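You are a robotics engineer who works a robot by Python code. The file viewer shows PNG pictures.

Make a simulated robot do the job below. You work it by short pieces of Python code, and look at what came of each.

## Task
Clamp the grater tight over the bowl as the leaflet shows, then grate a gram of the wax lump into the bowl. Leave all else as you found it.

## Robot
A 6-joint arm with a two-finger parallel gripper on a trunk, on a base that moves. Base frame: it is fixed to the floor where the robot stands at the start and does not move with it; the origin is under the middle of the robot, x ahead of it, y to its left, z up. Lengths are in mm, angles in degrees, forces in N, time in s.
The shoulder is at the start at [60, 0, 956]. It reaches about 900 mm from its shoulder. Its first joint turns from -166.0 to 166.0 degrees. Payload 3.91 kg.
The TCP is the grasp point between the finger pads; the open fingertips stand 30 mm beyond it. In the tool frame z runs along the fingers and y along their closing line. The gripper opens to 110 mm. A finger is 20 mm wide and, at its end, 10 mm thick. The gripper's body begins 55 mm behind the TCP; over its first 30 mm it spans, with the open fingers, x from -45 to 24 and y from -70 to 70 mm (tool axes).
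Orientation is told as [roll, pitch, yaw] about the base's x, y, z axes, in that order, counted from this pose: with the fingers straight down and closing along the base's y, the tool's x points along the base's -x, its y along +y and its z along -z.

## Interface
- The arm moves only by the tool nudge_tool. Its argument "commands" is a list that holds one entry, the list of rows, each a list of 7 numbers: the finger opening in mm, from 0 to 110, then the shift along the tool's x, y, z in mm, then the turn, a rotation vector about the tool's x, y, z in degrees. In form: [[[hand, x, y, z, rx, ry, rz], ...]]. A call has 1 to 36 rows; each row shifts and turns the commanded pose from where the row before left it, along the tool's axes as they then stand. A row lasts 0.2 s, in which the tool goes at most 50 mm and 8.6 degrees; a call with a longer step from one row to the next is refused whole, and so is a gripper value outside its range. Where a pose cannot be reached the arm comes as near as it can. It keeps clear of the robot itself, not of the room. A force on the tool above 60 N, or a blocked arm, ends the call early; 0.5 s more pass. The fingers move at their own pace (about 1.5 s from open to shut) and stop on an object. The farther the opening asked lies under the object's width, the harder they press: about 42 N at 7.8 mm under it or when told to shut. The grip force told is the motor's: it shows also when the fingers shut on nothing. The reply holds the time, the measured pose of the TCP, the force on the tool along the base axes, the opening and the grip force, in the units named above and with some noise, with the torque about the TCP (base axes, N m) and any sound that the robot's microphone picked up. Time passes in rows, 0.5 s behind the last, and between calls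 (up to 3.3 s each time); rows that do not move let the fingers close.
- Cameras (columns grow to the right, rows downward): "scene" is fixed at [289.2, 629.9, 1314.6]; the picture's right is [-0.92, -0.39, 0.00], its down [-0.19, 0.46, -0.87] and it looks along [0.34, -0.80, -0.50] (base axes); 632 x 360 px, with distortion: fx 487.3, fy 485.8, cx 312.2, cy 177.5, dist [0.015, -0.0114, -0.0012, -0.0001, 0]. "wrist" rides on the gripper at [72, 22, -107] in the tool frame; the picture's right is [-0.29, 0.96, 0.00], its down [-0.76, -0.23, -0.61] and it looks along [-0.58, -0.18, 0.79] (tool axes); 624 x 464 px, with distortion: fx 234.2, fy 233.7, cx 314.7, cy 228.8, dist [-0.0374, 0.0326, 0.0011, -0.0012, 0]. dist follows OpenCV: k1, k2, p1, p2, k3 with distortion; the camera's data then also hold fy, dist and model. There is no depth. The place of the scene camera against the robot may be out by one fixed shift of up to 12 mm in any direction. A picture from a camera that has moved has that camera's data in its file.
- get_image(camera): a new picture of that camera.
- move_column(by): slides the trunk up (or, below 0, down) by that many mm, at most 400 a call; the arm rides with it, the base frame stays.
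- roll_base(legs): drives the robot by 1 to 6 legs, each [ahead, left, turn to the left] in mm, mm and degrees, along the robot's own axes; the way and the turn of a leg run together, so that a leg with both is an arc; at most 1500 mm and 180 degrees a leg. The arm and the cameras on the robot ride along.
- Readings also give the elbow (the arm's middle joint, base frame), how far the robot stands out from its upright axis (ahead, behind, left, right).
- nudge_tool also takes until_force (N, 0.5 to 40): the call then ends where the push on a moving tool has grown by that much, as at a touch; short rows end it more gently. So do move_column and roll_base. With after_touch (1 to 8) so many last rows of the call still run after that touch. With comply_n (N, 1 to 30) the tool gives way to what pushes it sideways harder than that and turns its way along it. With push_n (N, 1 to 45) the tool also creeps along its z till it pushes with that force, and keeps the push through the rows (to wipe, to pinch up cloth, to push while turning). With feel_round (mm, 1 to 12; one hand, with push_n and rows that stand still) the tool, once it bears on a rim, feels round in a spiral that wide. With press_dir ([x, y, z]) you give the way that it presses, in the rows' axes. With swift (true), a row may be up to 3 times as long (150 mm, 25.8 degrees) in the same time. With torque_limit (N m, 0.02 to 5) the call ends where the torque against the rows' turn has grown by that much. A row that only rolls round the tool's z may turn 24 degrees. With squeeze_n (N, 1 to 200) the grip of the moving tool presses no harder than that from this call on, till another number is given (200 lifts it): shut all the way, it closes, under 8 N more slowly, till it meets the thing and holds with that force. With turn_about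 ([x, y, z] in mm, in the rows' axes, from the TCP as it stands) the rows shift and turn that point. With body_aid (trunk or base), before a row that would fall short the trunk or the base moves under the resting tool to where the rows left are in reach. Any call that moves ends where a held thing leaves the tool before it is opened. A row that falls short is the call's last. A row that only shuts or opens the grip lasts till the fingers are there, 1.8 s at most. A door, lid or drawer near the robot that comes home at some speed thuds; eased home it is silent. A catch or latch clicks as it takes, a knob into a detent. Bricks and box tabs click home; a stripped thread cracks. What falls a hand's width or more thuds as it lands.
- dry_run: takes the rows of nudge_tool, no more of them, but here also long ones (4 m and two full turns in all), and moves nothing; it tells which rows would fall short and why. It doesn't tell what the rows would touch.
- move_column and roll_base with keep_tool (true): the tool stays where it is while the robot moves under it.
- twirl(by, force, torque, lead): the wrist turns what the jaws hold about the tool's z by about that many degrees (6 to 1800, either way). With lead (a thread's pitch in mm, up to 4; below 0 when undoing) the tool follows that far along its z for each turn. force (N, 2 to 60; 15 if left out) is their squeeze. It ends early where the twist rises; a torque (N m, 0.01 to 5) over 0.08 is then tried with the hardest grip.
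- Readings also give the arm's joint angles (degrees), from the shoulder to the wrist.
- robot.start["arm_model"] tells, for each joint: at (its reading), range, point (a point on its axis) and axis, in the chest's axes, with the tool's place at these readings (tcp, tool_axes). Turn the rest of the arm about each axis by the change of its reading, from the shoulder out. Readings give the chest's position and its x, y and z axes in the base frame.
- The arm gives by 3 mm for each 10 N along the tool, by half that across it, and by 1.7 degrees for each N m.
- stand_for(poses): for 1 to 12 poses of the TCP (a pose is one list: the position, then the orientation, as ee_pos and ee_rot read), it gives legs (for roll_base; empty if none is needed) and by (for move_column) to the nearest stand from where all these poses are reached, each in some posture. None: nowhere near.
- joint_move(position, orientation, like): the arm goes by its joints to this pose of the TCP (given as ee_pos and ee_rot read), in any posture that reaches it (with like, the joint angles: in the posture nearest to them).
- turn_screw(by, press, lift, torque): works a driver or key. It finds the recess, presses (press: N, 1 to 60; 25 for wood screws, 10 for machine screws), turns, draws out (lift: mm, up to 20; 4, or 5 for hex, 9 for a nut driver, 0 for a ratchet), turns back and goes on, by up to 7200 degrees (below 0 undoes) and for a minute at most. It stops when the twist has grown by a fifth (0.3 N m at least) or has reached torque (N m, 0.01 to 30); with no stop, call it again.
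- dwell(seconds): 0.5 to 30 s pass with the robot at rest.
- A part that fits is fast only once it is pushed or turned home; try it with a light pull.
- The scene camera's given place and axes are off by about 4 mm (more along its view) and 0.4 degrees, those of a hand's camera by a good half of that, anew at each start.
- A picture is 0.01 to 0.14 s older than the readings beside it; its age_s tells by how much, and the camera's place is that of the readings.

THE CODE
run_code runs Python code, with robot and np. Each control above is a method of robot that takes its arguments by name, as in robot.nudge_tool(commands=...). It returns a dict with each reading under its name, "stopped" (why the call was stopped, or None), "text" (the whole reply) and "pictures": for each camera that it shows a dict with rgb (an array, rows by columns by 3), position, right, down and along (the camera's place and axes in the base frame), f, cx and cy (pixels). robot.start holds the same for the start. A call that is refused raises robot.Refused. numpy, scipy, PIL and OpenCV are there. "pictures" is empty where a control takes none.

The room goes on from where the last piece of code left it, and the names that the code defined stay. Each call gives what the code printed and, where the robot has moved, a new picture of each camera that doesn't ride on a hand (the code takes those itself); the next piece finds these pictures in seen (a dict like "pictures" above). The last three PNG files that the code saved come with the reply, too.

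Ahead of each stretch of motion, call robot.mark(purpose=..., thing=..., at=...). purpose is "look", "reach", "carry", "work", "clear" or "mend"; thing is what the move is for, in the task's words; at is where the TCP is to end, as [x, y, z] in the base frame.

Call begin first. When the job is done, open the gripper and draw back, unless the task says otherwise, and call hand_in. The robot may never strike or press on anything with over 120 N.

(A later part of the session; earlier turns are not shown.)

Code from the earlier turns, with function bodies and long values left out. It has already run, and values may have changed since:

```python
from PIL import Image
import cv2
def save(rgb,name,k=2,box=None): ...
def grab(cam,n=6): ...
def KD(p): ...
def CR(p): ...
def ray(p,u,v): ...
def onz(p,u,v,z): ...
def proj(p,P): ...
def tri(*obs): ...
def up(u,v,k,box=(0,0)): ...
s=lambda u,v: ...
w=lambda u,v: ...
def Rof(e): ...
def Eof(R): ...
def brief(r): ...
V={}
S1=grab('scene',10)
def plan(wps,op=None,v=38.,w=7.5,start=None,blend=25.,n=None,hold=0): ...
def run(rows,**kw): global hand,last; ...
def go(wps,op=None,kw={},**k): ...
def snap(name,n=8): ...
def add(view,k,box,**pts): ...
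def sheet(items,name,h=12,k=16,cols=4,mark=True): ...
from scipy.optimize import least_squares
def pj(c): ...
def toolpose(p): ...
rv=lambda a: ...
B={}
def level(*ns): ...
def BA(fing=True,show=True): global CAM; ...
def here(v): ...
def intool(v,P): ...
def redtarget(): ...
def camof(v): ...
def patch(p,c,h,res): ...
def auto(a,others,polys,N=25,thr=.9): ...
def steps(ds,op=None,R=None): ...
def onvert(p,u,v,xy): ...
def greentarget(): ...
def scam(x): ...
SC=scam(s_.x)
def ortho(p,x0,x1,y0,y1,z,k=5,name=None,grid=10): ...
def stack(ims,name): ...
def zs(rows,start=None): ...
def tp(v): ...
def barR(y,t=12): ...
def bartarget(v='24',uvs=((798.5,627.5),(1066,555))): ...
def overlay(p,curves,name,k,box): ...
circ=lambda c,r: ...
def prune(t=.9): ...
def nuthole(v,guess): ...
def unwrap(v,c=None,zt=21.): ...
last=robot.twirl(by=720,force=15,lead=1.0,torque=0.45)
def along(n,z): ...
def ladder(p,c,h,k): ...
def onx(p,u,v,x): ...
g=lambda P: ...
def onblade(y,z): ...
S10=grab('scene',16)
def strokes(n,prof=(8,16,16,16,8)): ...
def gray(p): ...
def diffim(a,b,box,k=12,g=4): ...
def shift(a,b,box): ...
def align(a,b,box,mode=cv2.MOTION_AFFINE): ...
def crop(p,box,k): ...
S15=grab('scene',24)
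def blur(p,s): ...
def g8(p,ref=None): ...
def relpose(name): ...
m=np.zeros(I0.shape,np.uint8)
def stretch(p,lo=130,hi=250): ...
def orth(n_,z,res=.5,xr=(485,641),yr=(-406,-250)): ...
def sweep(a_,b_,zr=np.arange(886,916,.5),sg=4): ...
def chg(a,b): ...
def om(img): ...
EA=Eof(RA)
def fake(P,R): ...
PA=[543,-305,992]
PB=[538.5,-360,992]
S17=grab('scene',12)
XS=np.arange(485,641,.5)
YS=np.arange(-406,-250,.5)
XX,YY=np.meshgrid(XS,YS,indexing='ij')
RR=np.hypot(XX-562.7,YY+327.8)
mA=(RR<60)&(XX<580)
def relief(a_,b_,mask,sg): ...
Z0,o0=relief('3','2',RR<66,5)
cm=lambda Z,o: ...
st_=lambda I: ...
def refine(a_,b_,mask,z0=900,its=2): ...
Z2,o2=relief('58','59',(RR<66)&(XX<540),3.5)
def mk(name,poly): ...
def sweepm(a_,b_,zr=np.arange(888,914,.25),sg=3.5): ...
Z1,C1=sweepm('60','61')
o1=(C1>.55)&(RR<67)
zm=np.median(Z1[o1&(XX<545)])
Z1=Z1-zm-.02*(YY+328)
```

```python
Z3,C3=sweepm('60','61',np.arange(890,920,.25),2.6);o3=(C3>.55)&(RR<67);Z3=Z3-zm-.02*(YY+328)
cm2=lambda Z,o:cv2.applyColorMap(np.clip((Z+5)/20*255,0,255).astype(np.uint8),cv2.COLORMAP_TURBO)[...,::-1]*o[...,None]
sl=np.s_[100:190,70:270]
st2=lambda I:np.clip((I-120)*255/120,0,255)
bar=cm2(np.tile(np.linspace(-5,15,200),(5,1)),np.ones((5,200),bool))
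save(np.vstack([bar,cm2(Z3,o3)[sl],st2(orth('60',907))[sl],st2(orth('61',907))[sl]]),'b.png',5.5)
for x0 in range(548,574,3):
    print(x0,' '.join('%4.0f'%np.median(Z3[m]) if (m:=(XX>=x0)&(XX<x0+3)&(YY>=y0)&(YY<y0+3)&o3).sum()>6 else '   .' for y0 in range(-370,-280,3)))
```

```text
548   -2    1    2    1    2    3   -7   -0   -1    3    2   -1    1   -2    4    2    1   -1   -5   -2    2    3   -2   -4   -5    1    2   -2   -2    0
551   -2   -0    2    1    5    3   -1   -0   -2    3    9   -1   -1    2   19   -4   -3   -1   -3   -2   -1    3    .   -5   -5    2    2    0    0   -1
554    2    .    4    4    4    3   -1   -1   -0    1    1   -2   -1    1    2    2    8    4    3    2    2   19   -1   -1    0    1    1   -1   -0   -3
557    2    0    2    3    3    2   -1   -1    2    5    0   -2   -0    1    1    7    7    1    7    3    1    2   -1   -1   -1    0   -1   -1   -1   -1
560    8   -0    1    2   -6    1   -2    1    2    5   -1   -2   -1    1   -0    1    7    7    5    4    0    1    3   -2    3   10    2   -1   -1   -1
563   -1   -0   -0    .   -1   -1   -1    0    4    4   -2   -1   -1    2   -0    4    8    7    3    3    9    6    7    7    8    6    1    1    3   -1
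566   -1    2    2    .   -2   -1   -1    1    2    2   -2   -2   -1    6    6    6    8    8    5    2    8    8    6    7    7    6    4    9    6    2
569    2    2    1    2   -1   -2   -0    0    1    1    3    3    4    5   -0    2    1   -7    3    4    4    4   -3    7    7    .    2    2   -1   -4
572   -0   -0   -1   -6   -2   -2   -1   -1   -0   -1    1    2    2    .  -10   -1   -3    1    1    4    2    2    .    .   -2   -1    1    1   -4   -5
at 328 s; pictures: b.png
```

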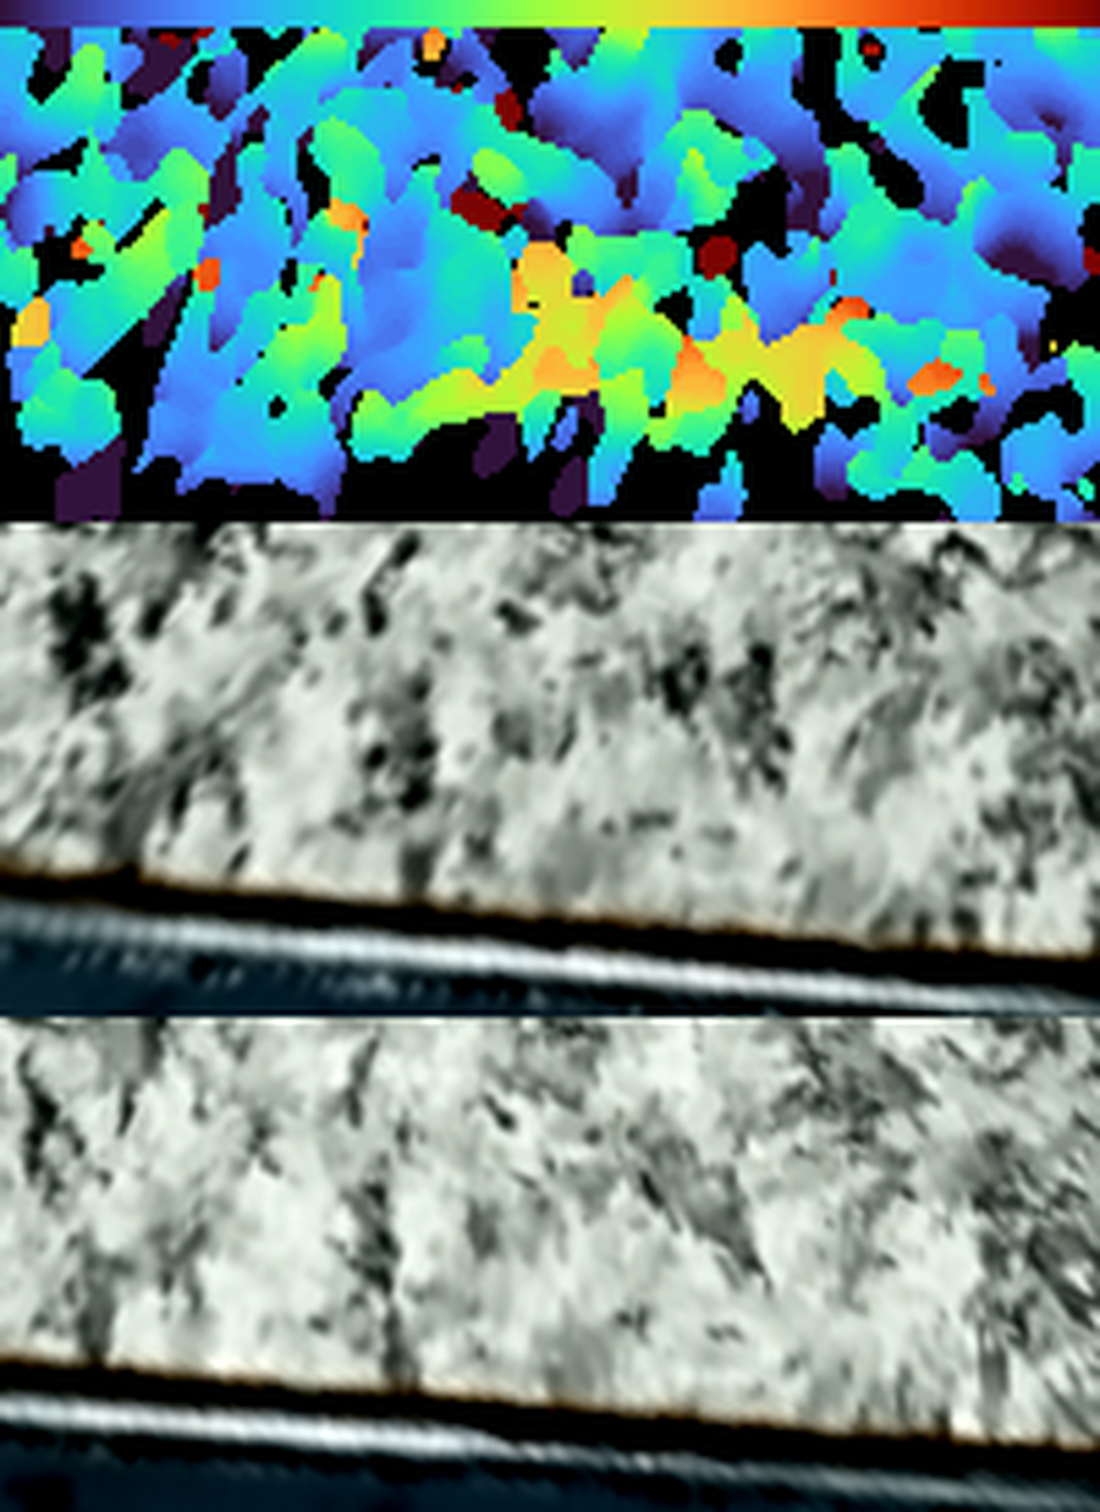

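```python
A1=orth('58',897,1/6,(490,550),(-400,-256));A2=orth('59',897,1/6,(490,550),(-400,-256));A3=orth('60',900,1/6,(490,580),(-400,-256));A4=orth('61',900,1/6,(490,580),(-400,-256))
n_=lambda I:np.clip((I-np.percentile(I[150:300,250:600],1))*255/(np.percentile(I[150:300,250:600],99.5)-np.percentile(I[150:300,250:600],1)),0,255)
Mn=np.vstack([n_((A1+A2)/2),n_((A3+A4)/2)])
save(np.hstack([Mn,np.vstack([n_(cv2.GaussianBlur((A1+A2)/2,(0,0),8)),n_(cv2.GaussianBlur((A3+A4)/2,(0,0),8))])]),'a.png',.9)
for uv_ in ((367.5,120),(363,120),(378,122),(375,118),(383,122)): print(uv_,onz(SC,*uv_,906).round(0))
box=(342,104,410,136);k=16
im=Image.new('RGB',(68*k,32*k*3))
for i,p in enumerate((S10,S17)): im.paste(crop(p,box,k),(0,32*k*i))
im.paste(diffim(S10,S17,box,k,1.5),(0,64*k));im.save('b.png')
```

```text
(367.5, 120) [ 568. -310.  906.]
(363, 120) [ 577. -306.  906.]
(378, 122) [ 544. -308.  906.]
(375, 118) [ 557. -327.  906.]
(383, 122) [ 534. -312.  906.]
at 328 s; pictures: a.png, b.png
```

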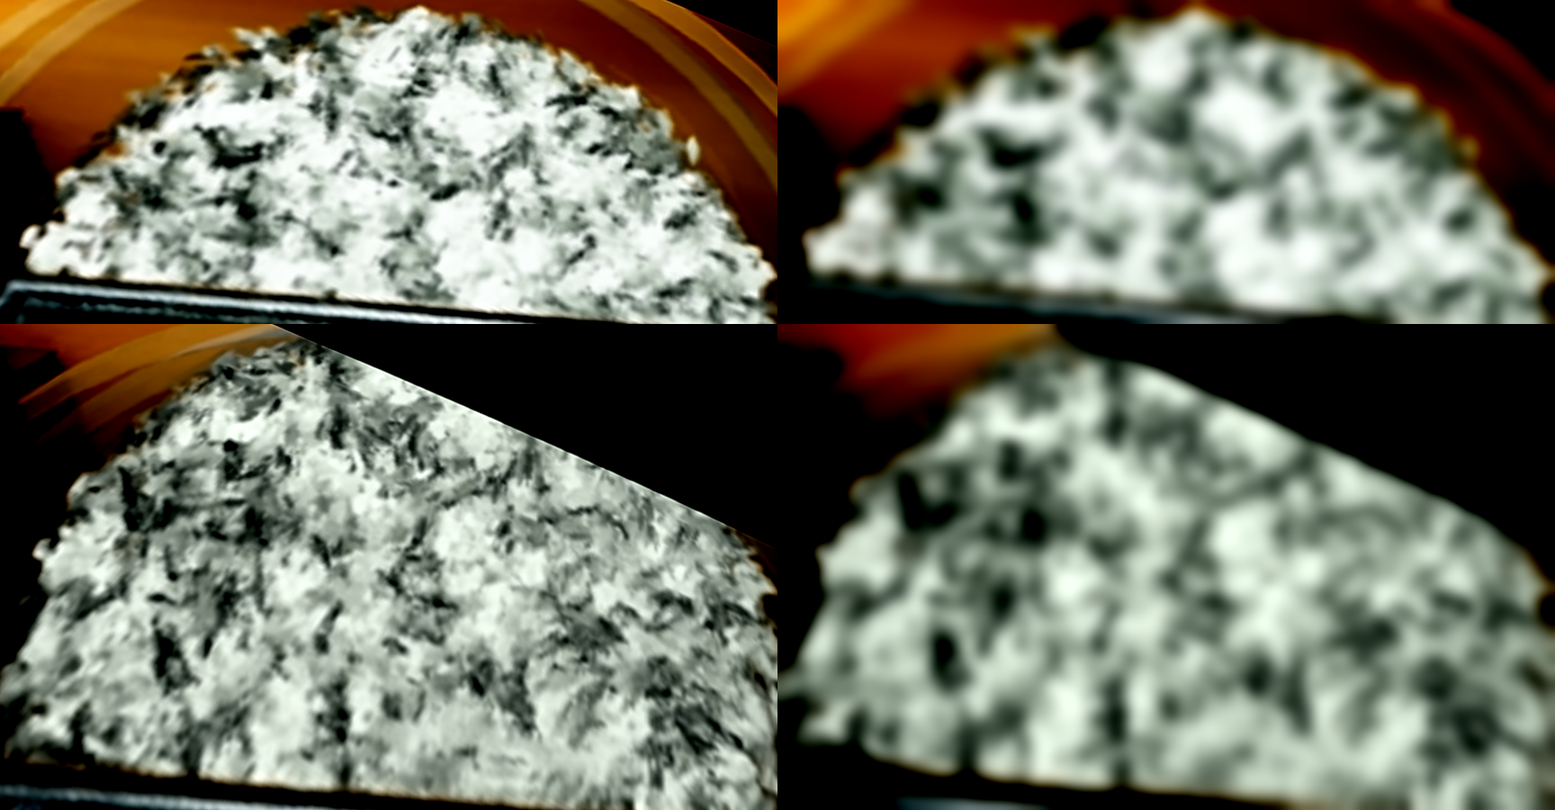

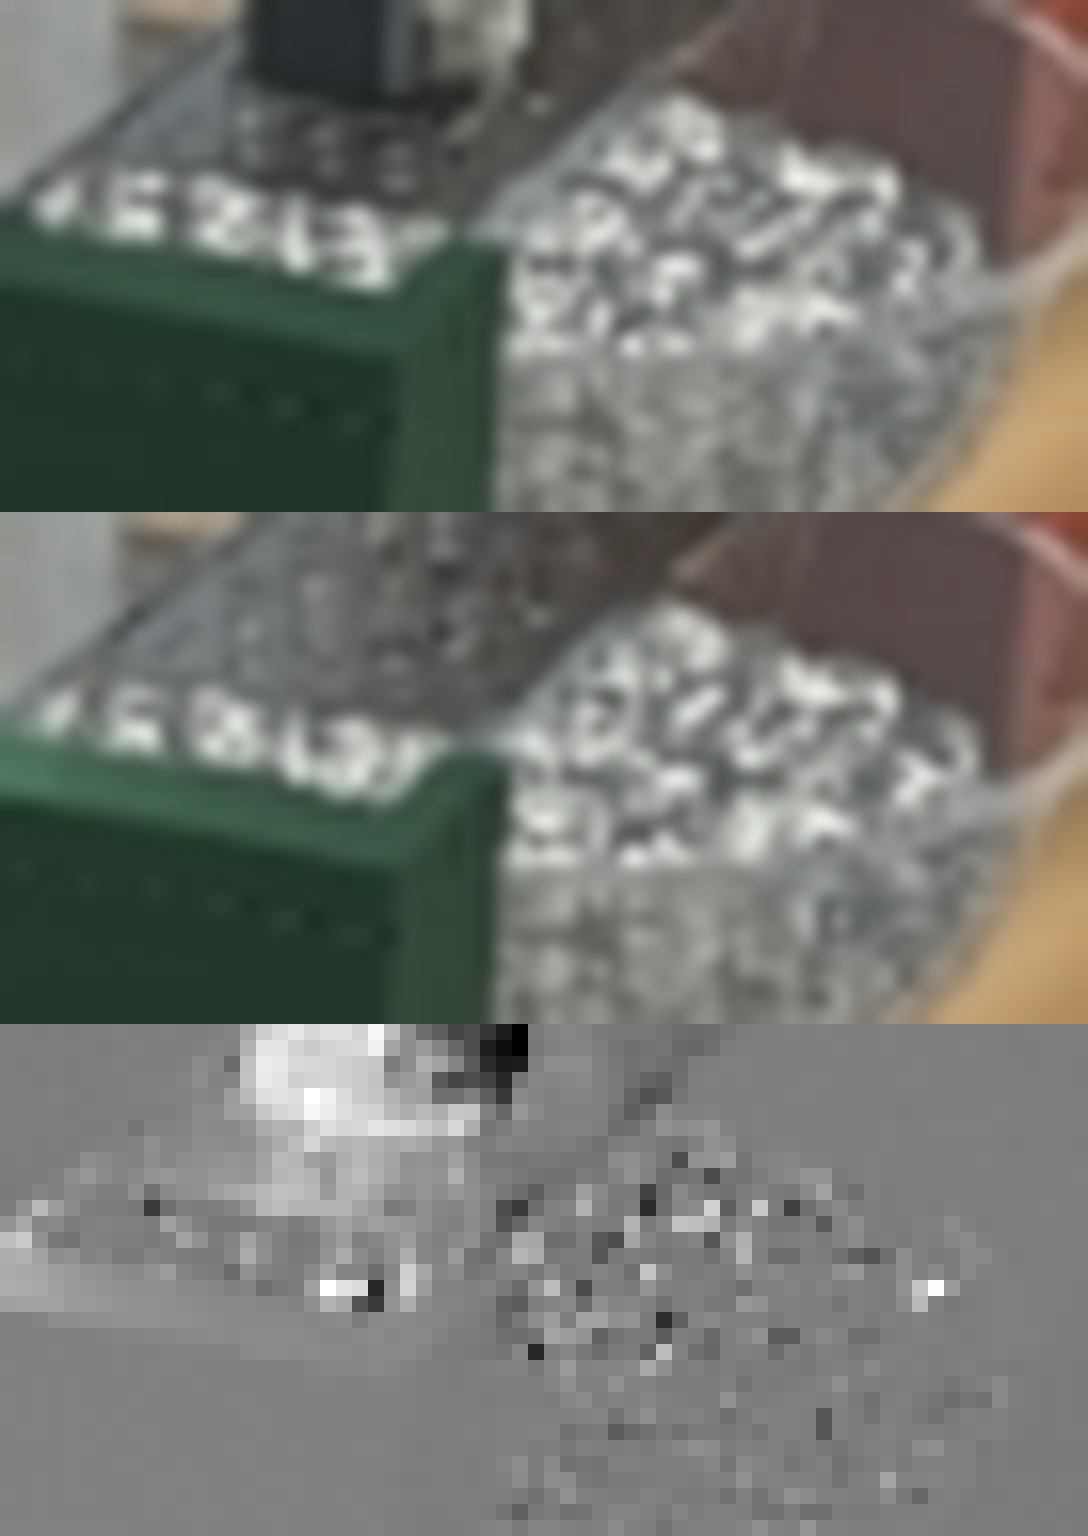

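```python
robot.mark(purpose="work",thing="wax lump",at=[559,-353,976])
rows=plan([([558,-354,986],[0,0,-4.8]),([559,-353.5,977],None)])
P_=np.array(last['ee_pos']);R_=Rof(last['ee_rot']);lo=[]
for r_ in rows:
    P_=P_+R_@np.array(r_[1:4]);R_=R_@rv(r_[4:]);lo.append((P_+R_@np.array([17,0,34]))[2].round(1))
print(lo);assert min(lo)>942.5
run(rows)
rows=(strokes(8))[5:75]
run([[10,0,0,2,0,0,0]]+rows[:35],push_n=10);S18=grab('scene',12);snap('62',8)
assert last['stopped'] is None
run(rows[35:],push_n=10);S19=grab('scene',16);snap('63',10)
box=(342,104,410,136);k=11
im=Image.new('RGB',(68*k*2,32*k*2))
for i,(p,q) in enumerate(((S15,S18),(S18,S19),(S17,S19),(S10,S19))): im.paste(diffim(p,q,box,k,1.5),(68*k*(i%2),32*k*(i//2)))
im.save('b.png');save(V['63']['rgb'],'c.png',2)
```

```text
[np.float64(953.9), np.float64(952.8), np.float64(951.8), np.float64(951.3), np.float64(951.5), np.float64(950.0), np.float64(943.0)]
t 330.3 pos [558.0, -355.3, 976.5] rot [0.2, -0.2, -4.7] F [0.1, 0.8, 0.6] M [-0.03, 0.0, 0.02] open 30.2 g 42.0 stop None J [-1.2, 32.5, 0.0, 88.2, 0.2, 59.0, 6.1]
   > joints allow a turn about the tool's z of: [160.0, -170.0]
t 337.9 pos [563.8, -292.2, 975.3] rot [-0.1, -0.3, -4.6] F [0.6, -3.6, 11.3] M [-0.12, 0.02, 0.0] open 30.2 g 42.0 stop None J [-9.3, 34.0, 0.0, 85.8, -0.2, 59.9, 14.4]
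   > joints allow a turn about the tool's z of: [150.0, -180.0]
t 345.5 pos [559.9, -353.0, 976.7] rot [0.4, -0.3, -4.7] F [-0.1, 3.8, 10.9] M [0.11, 0.03, -0.02] open 30.1 g 41.7 stop None J [-1.3, 32.6, 0.0, 88.2, 0.4, 58.8, 6.1]
   > joints allow a turn about the tool's z of: [160.0, -170.0]
at 346 s; pictures: scene, b.png, c.png
```

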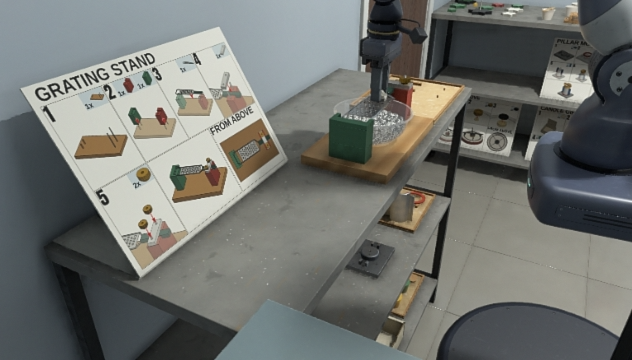

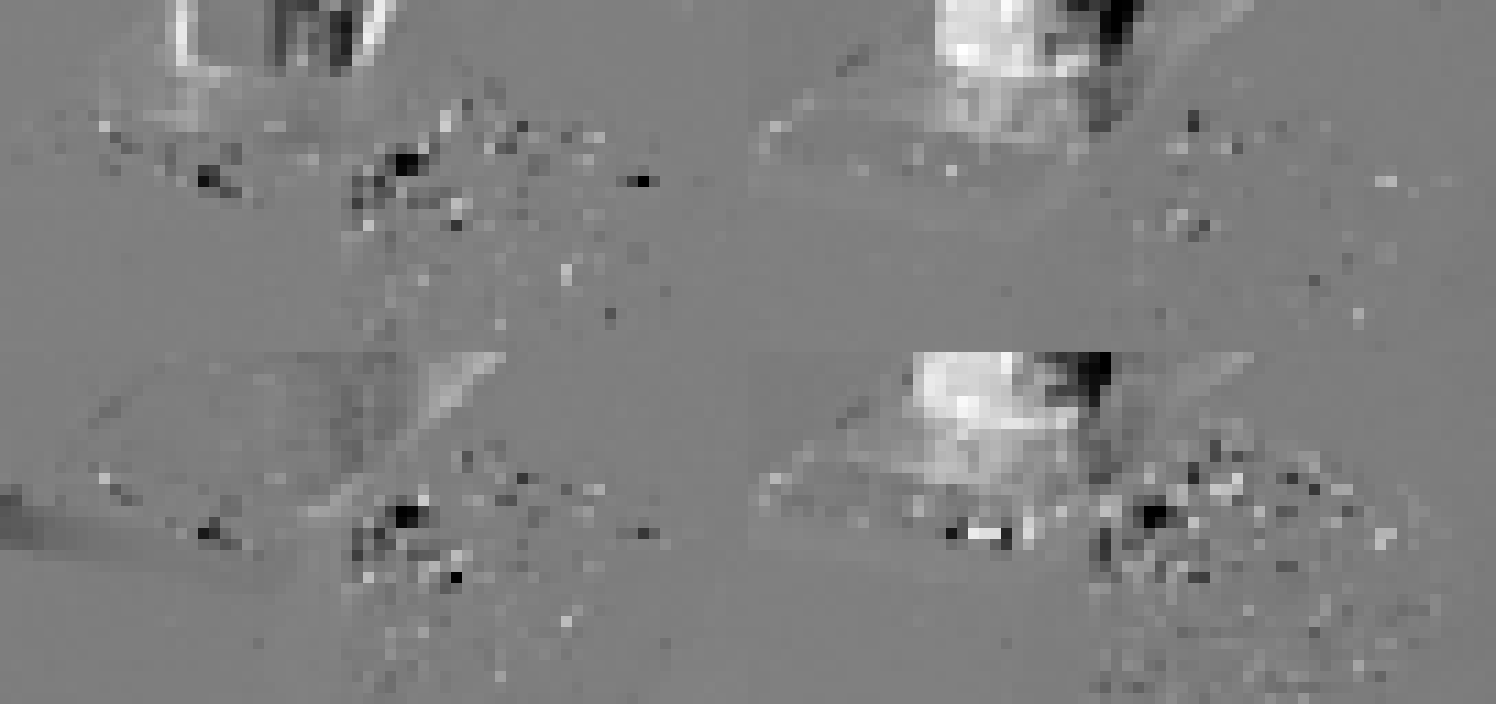

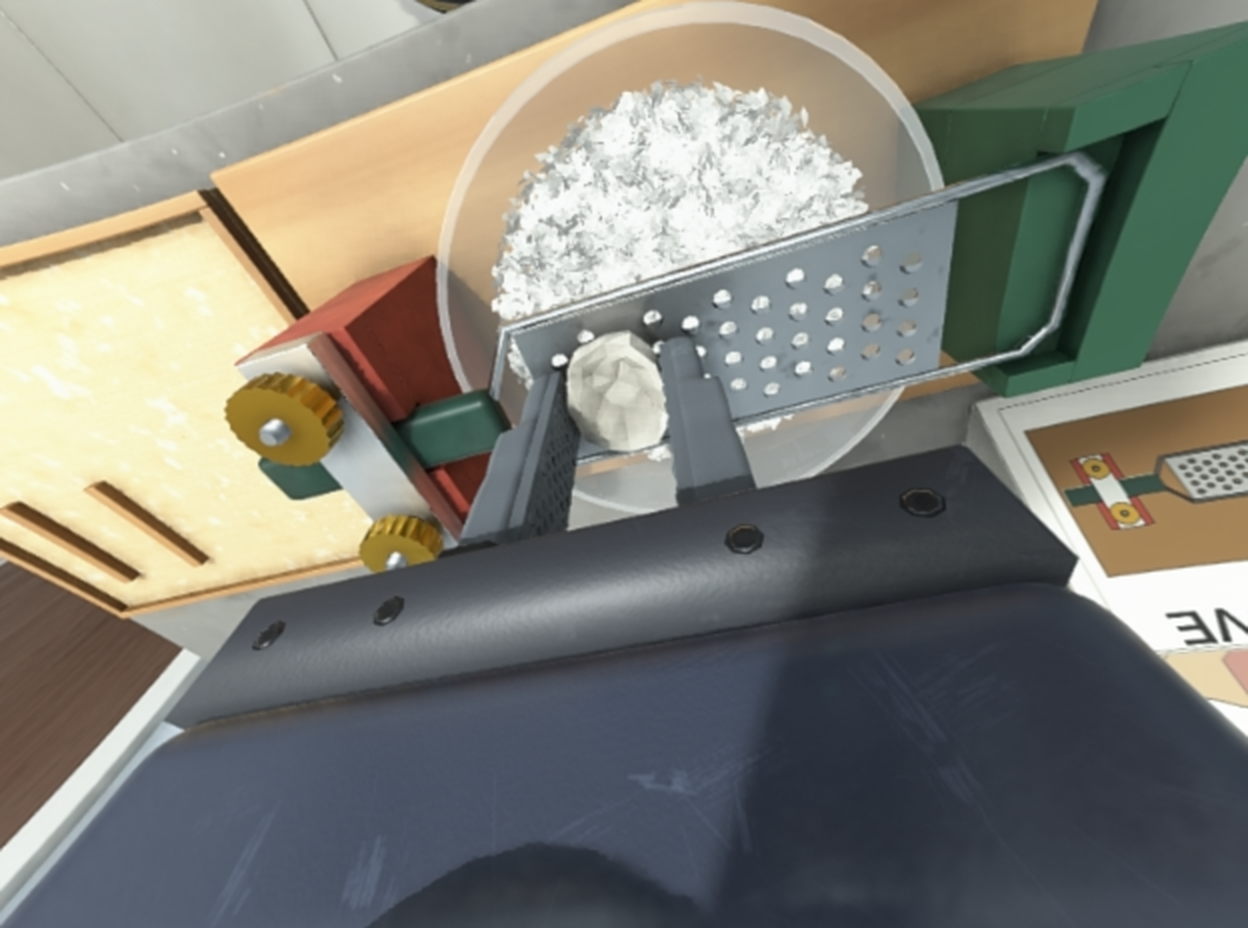

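```python
robot.mark(purpose="look",thing="grated wax in the bowl",at=PA)
go([([558.5,-354,987],None),(PB,EA)],start=([559.3,-353.7,973.2],[0,-0.2,-4.8]))
snap('64',14)
go([([542.7,-303.5,991],EA)])
snap('65',14);S20=grab('scene',12)
a64,W,cc=align(V['61'],V['64'],(270,30,400,80),cv2.MOTION_AFFINE);print(W,cc)
a65,W,cc=align(V['60'],V['65'],(190,45,330,100),cv2.MOTION_AFFINE);print(W,cc)
for fn,p,q,box in (('a.png',V['61'],a64,(230,60,450,145)),('b.png',V['60'],a65,(165,80,385,165))):
    im=Image.new('RGB',(220*6,85*6*3))
    im.paste(crop(stretch(p,60),box,6),(0,0));im.paste(crop(stretch(q,60),box,6),(0,510));im.paste(diffim(blur(p,.8),blur(q,.8),box,6,4),(0,1020));im.save(fn)
```

```text
t 347.4 pos [537.9, -360.6, 992.4] rot [0.4, -34.9, -4.8] F [-0.5, -0.8, -0.1] M [-0.01, 0.04, 0.01] open 30.1 g 42.2 stop None J [-2.5, 17.7, 0.0, 115.4, -18.0, 12.8, 23.7]
   > joints allow a turn about the tool's z of: [150.0, -200.0]
t 348.6 pos [542.0, -304.4, 989.5] rot [-0.3, -35.0, -4.4] F [0.1, -0.5, -0.3] M [-0.01, 0.04, 0.0] open 30.1 g 42.4 stop None J [-12.8, 19.6, 0.0, 113.4, -37.9, 16.7, 51.2]
   > joints allow a turn about the tool's z of: [120.0, -220.0]
[[ 0.99 -0.    2.71]
 [-0.    0.99  3.52]] 0.9333821432036125
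[[ 1.01 -0.02  3.59]
 [ 0.01  1.01 -4.58]] 0.9525421832848082
at 349 s; pictures: scene, a.png, b.png
```

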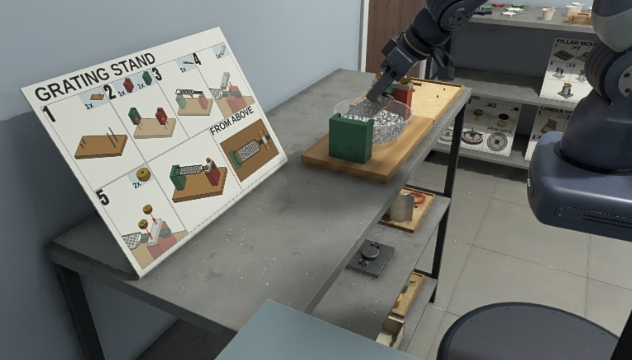

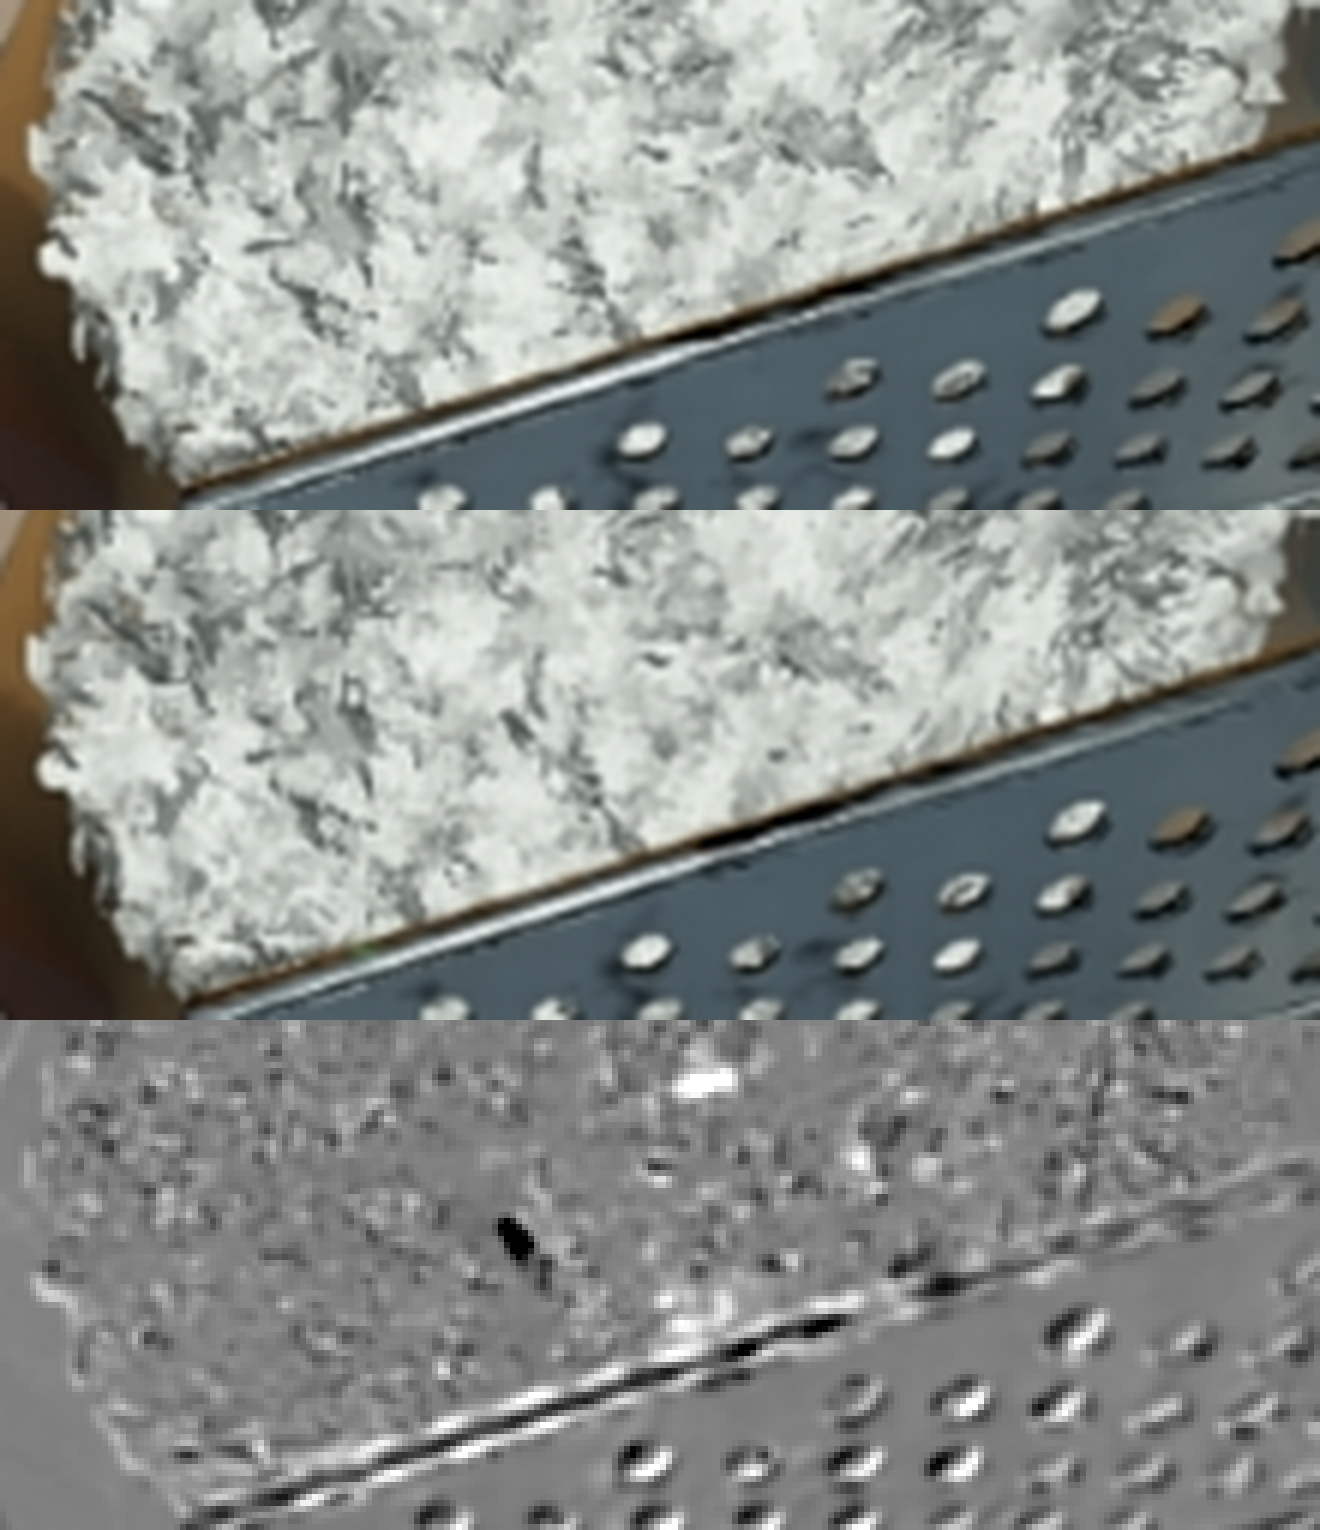

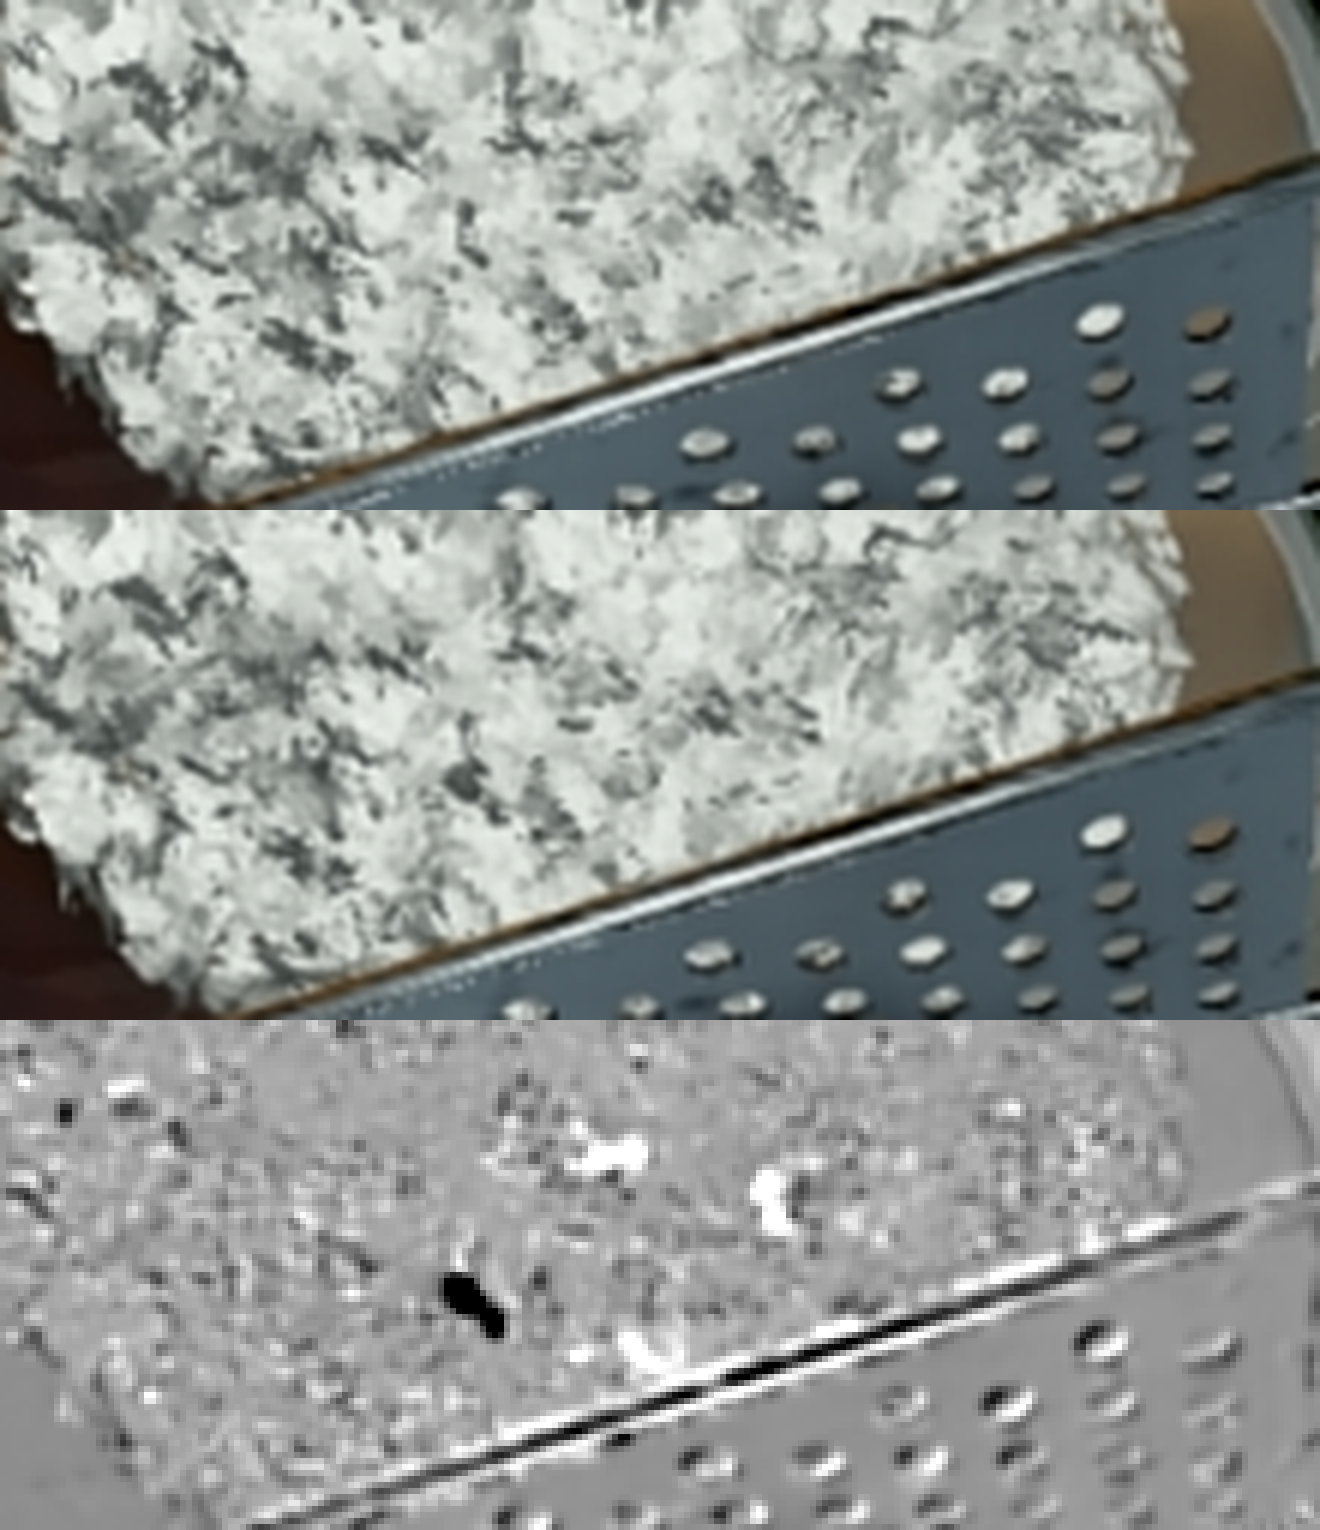

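```python
for n_,src_,a_ in (('64','61',None),('65','60',None)):
    if n_ in B: del B[n_]
refine('65','64',(RR<60)&(XX<565),its=1)
def edgepoly(name,ref,poly,box):
    _,W,_=align(V[ref],V[name],box,cv2.MOTION_AFFINE);return (np.c_[np.array(poly),np.ones(len(poly))]@W.T).round()
mk('65',edgepoly('65','60',[(150,0),(400,0),(400,102),(363,113),(197,163),(150,177)],(190,45,330,100)))
mk('64',edgepoly('64','61',[(220,0),(480,0),(480,70),(440,83),(261,138),(220,151)],(270,30,400,80)))
Z4,C4=sweepm('65','64',np.arange(886,920,.25),3);o4=(C4>.55)&(RR<67)
Z5,C5=sweepm('60','61',np.arange(886,920,.25),3);o5=(C5>.55)&(RR<67)
def flat(Z,o):
    fit=o&((XX<548)|(YY<-365)|(YY>-280))&(abs(Z-np.median(Z[o]))<6);A_=np.c_[np.ones(fit.sum()),XX[fit]-562,YY[fit]+328];co=np.linalg.lstsq(A_,Z[fit],rcond=None)[0];print(co);return Z-co[0]-co[1]*(XX-562)-co[2]*(YY+328)
Z4=flat(Z4,o4);Z5=flat(Z5,o5)
sl=np.s_[70:190,50:290]
save(np.vstack([cm2(Z5,o5)[sl],cm2(Z4,o4)[sl]]),'a.png',5.5)
def nrm(p,box):
    s_=p['rgb'][box[1]:box[3]-22,box[0]:box[2]];lo,hi=np.percentile(s_,2),np.percentile(s_,99.5);return dict(p,rgb=np.clip((p['rgb']-(hi*.42))*250/(hi*.58),0,255))
im=Image.new('RGB',(90*9*2,60*9*2))
for j,(p,q,box) in enumerate(((V['60'],a65,(228,85,318,145)),(V['61'],a64,(302,60,392,120)))):
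    im.paste(crop(nrm(p,box),box,9),(810*j,0));im.paste(crop(nrm(q,box),box,9),(810*j,540))
im.save('b.png')
```

```text
65 64 192 [-0.26  0.09 -0.19  0.03  0.17  0.06] 0.11
[896.05  -0.01   0.  ]
[899.66  -0.01   0.01]
at 349 s; pictures: a.png, b.png
```

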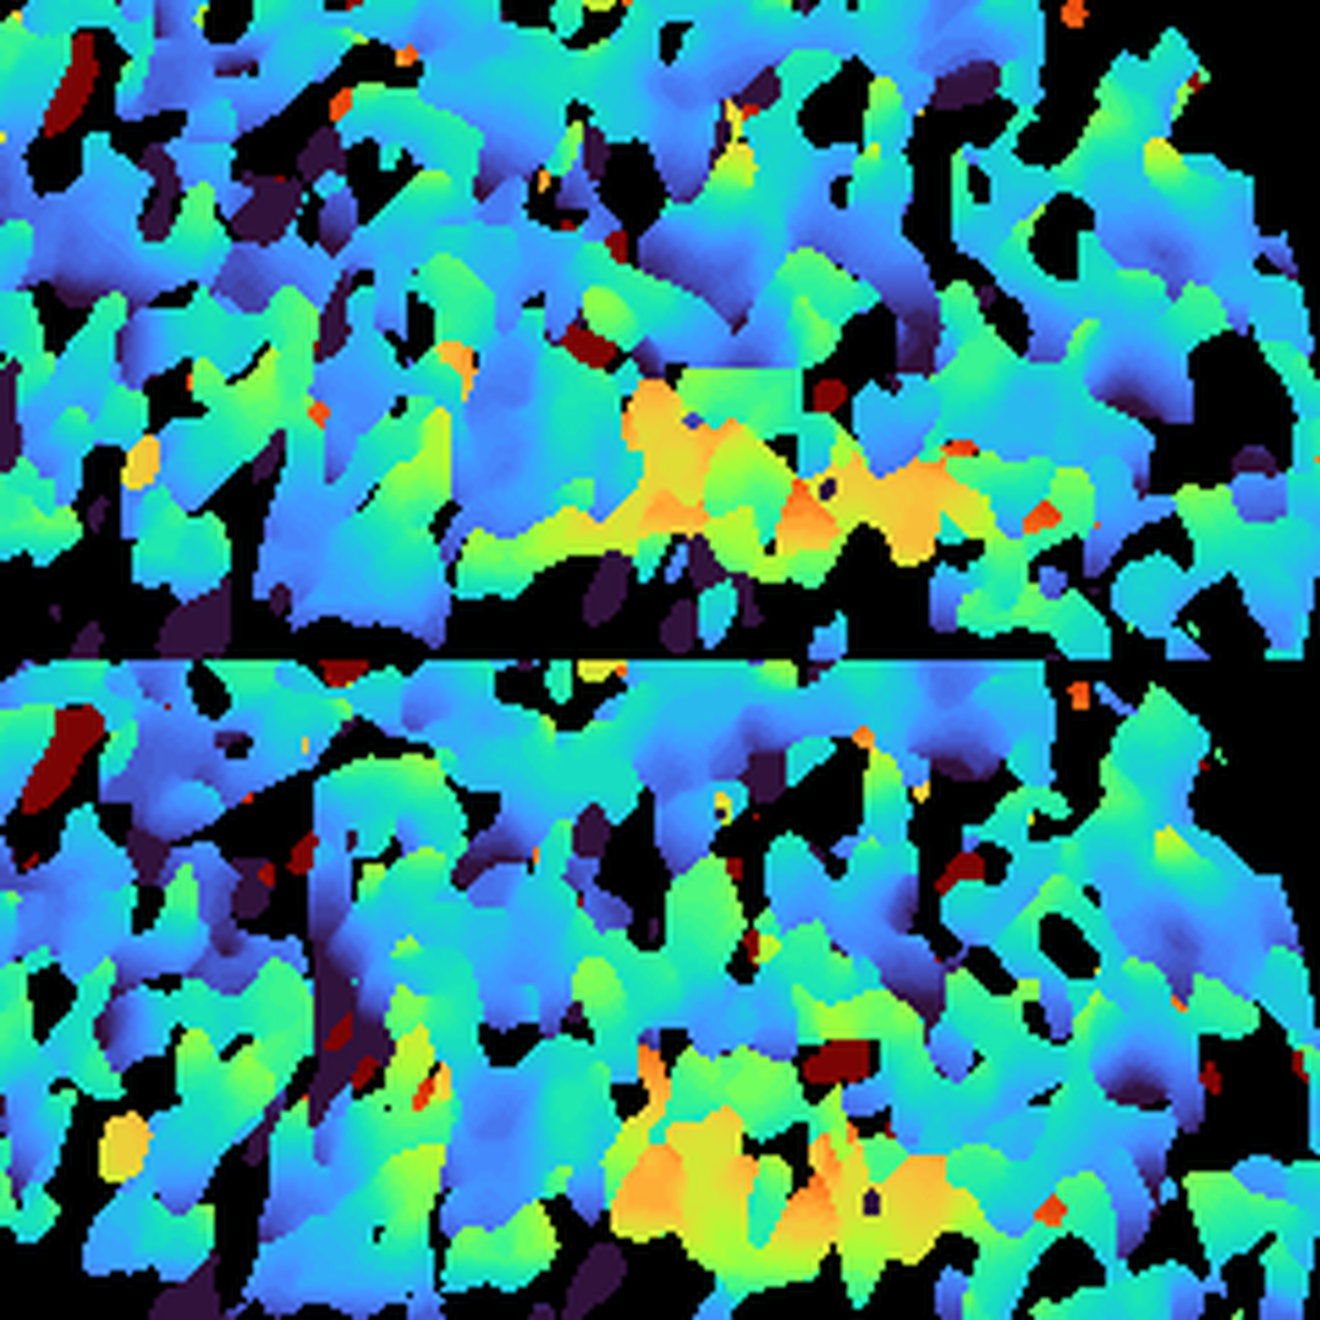

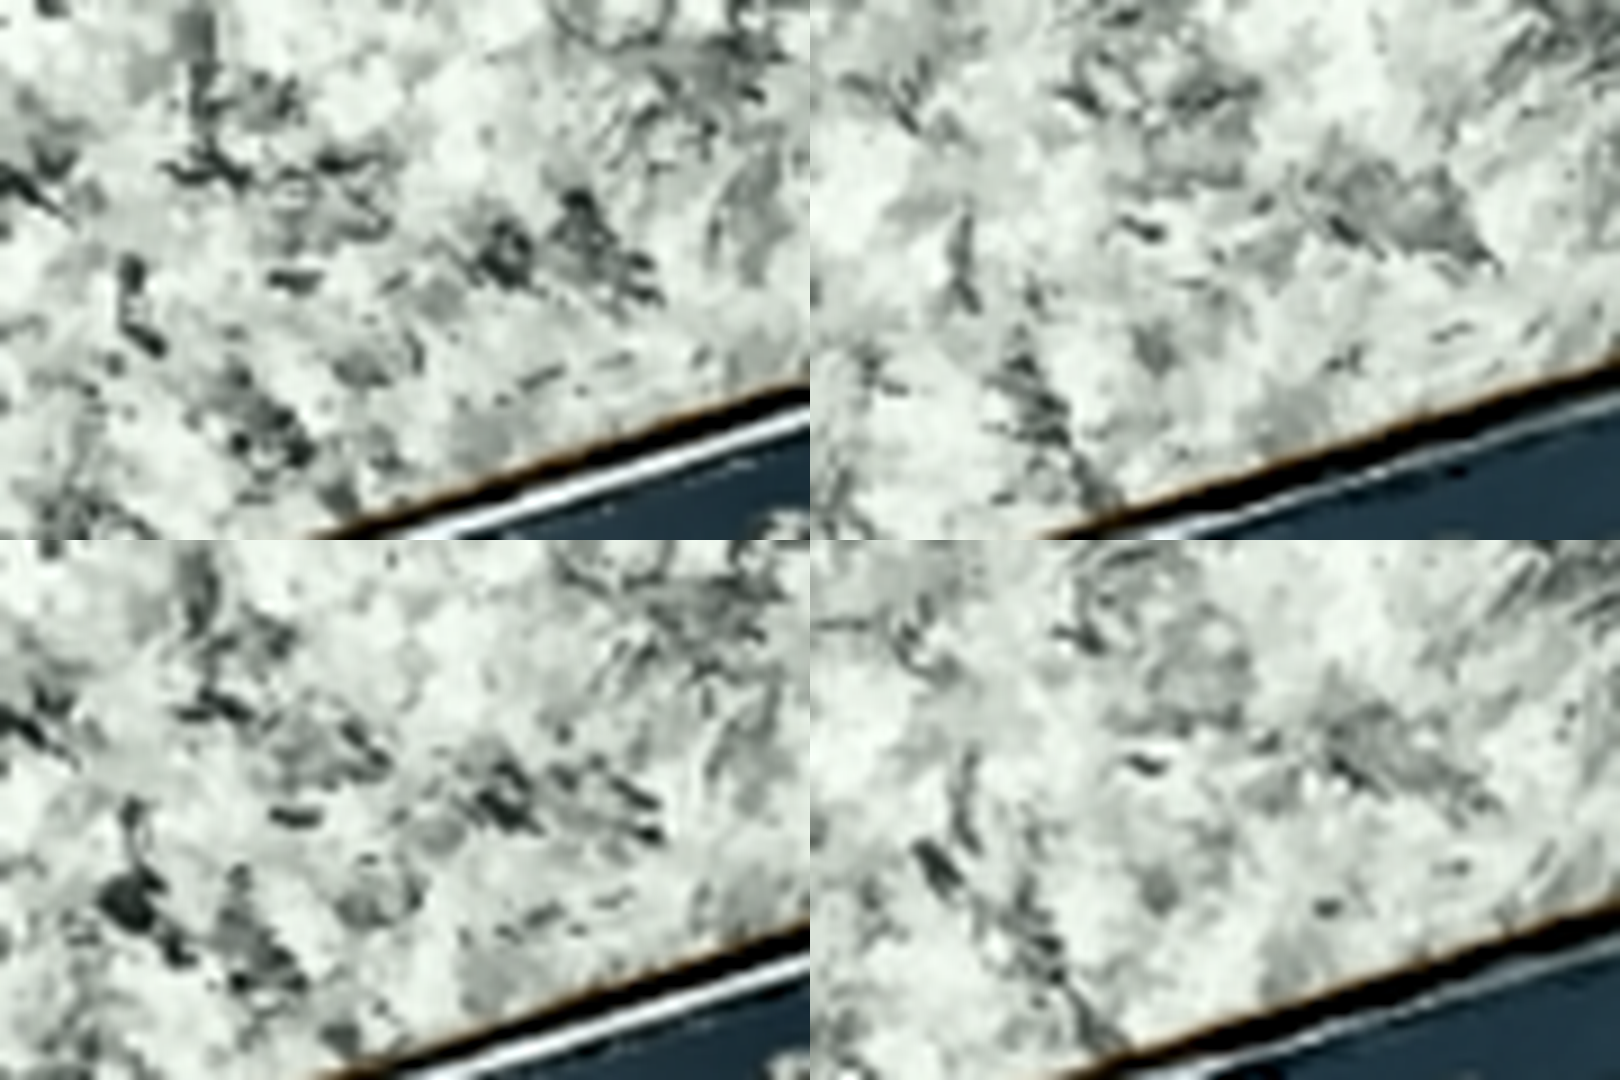

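```python
def hp(I,s1=1.5,s2=10): I=I.mean(2);return cv2.GaussianBlur(I,(0,0),s1)-cv2.GaussianBlur(I,(0,0),s2)
regs={'ridge':(560,574,-325,-298),'ridgeL':(556,572,-326,-312),'ridgeR':(561,575,-312,-298),'beyond':(574,590,-325,-298),'before':(535,552,-330,-302),'far':(556,574,-365,-340),'far2':(576,596,-365,-335)}
zr=np.arange(894,913,1.);tab={k_:[] for k_ in regs}
for z in zr:
    A,Bq=hp(orth('3',z),1,6),hp(orth('2',z),.5,6)
    for k_,(x0,x1,y0,y1) in regs.items():
        m_=(XX>=x0)&(XX<x1)&(YY>=y0)&(YY<y1);tab[k_].append(np.corrcoef(A[m_],Bq[m_])[0,1])
print('      ',' '.join('%4d'%z for z in zr))
for k_ in tab: print('%6s'%k_,' '.join('%4d'%(100*c_) for c_ in tab[k_]))
xr=(530,600);yr=(-365,-275)
def nn(I): 
    lo,hi=np.percentile(I[:200,:380],1),np.percentile(I[:200,:380],99.7);return np.clip((I-lo)*255/(hi-lo),0,255)
tl=[nn(orth('2',901,1/6,xr,yr)),nn(orth('3',901,1/6,xr,yr)),nn(cv2.GaussianBlur(orth('61',900,1/6,xr,yr),(0,0),4)),nn(cv2.GaussianBlur(orth('64',897,1/6,xr,yr),(0,0),4))]
save(np.vstack([np.hstack(tl[:2]),np.hstack(tl[2:])]),'a.png',1.3)
p=S1 if isinstance(S1,dict) else dict(rgb=S1)
crop(p,(330,95,415,150),14).save('b.png')
```

```text
894  895  896  897  898  899  900  901  902  903  904  905  906  907  908  909  910  911  912
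 ridge   10   13   16   19   22   24   25   25   24   23   21   16   11    5    0   -7  -14  -21  -27
ridgeL   -8   -3    5   18   31   43   52   55   52   43   31   18    7    0   -4   -6   -7   -7   -8
ridgeR   21   20   18   14    9    4    2    3    7   13   18   23   24   21   13    2  -11  -21  -24
beyond   -7   -3    1   10   25   41   55   62   63   58   50   39   27   16    7    0   -6  -11  -14
before    2   10   18   27   35   42   46   49   49   49   46   41   35   28   22   14    4   -5  -12
   far   19   26   34   43   52   60   67   70   70   67   61   54   45   36   28   19   10    2   -5
  far2   22   30   39   47   54   58   60   59   56   51   44   35   25   14    3   -5  -12  -16  -17
at 349 s; pictures: a.png, b.png
```

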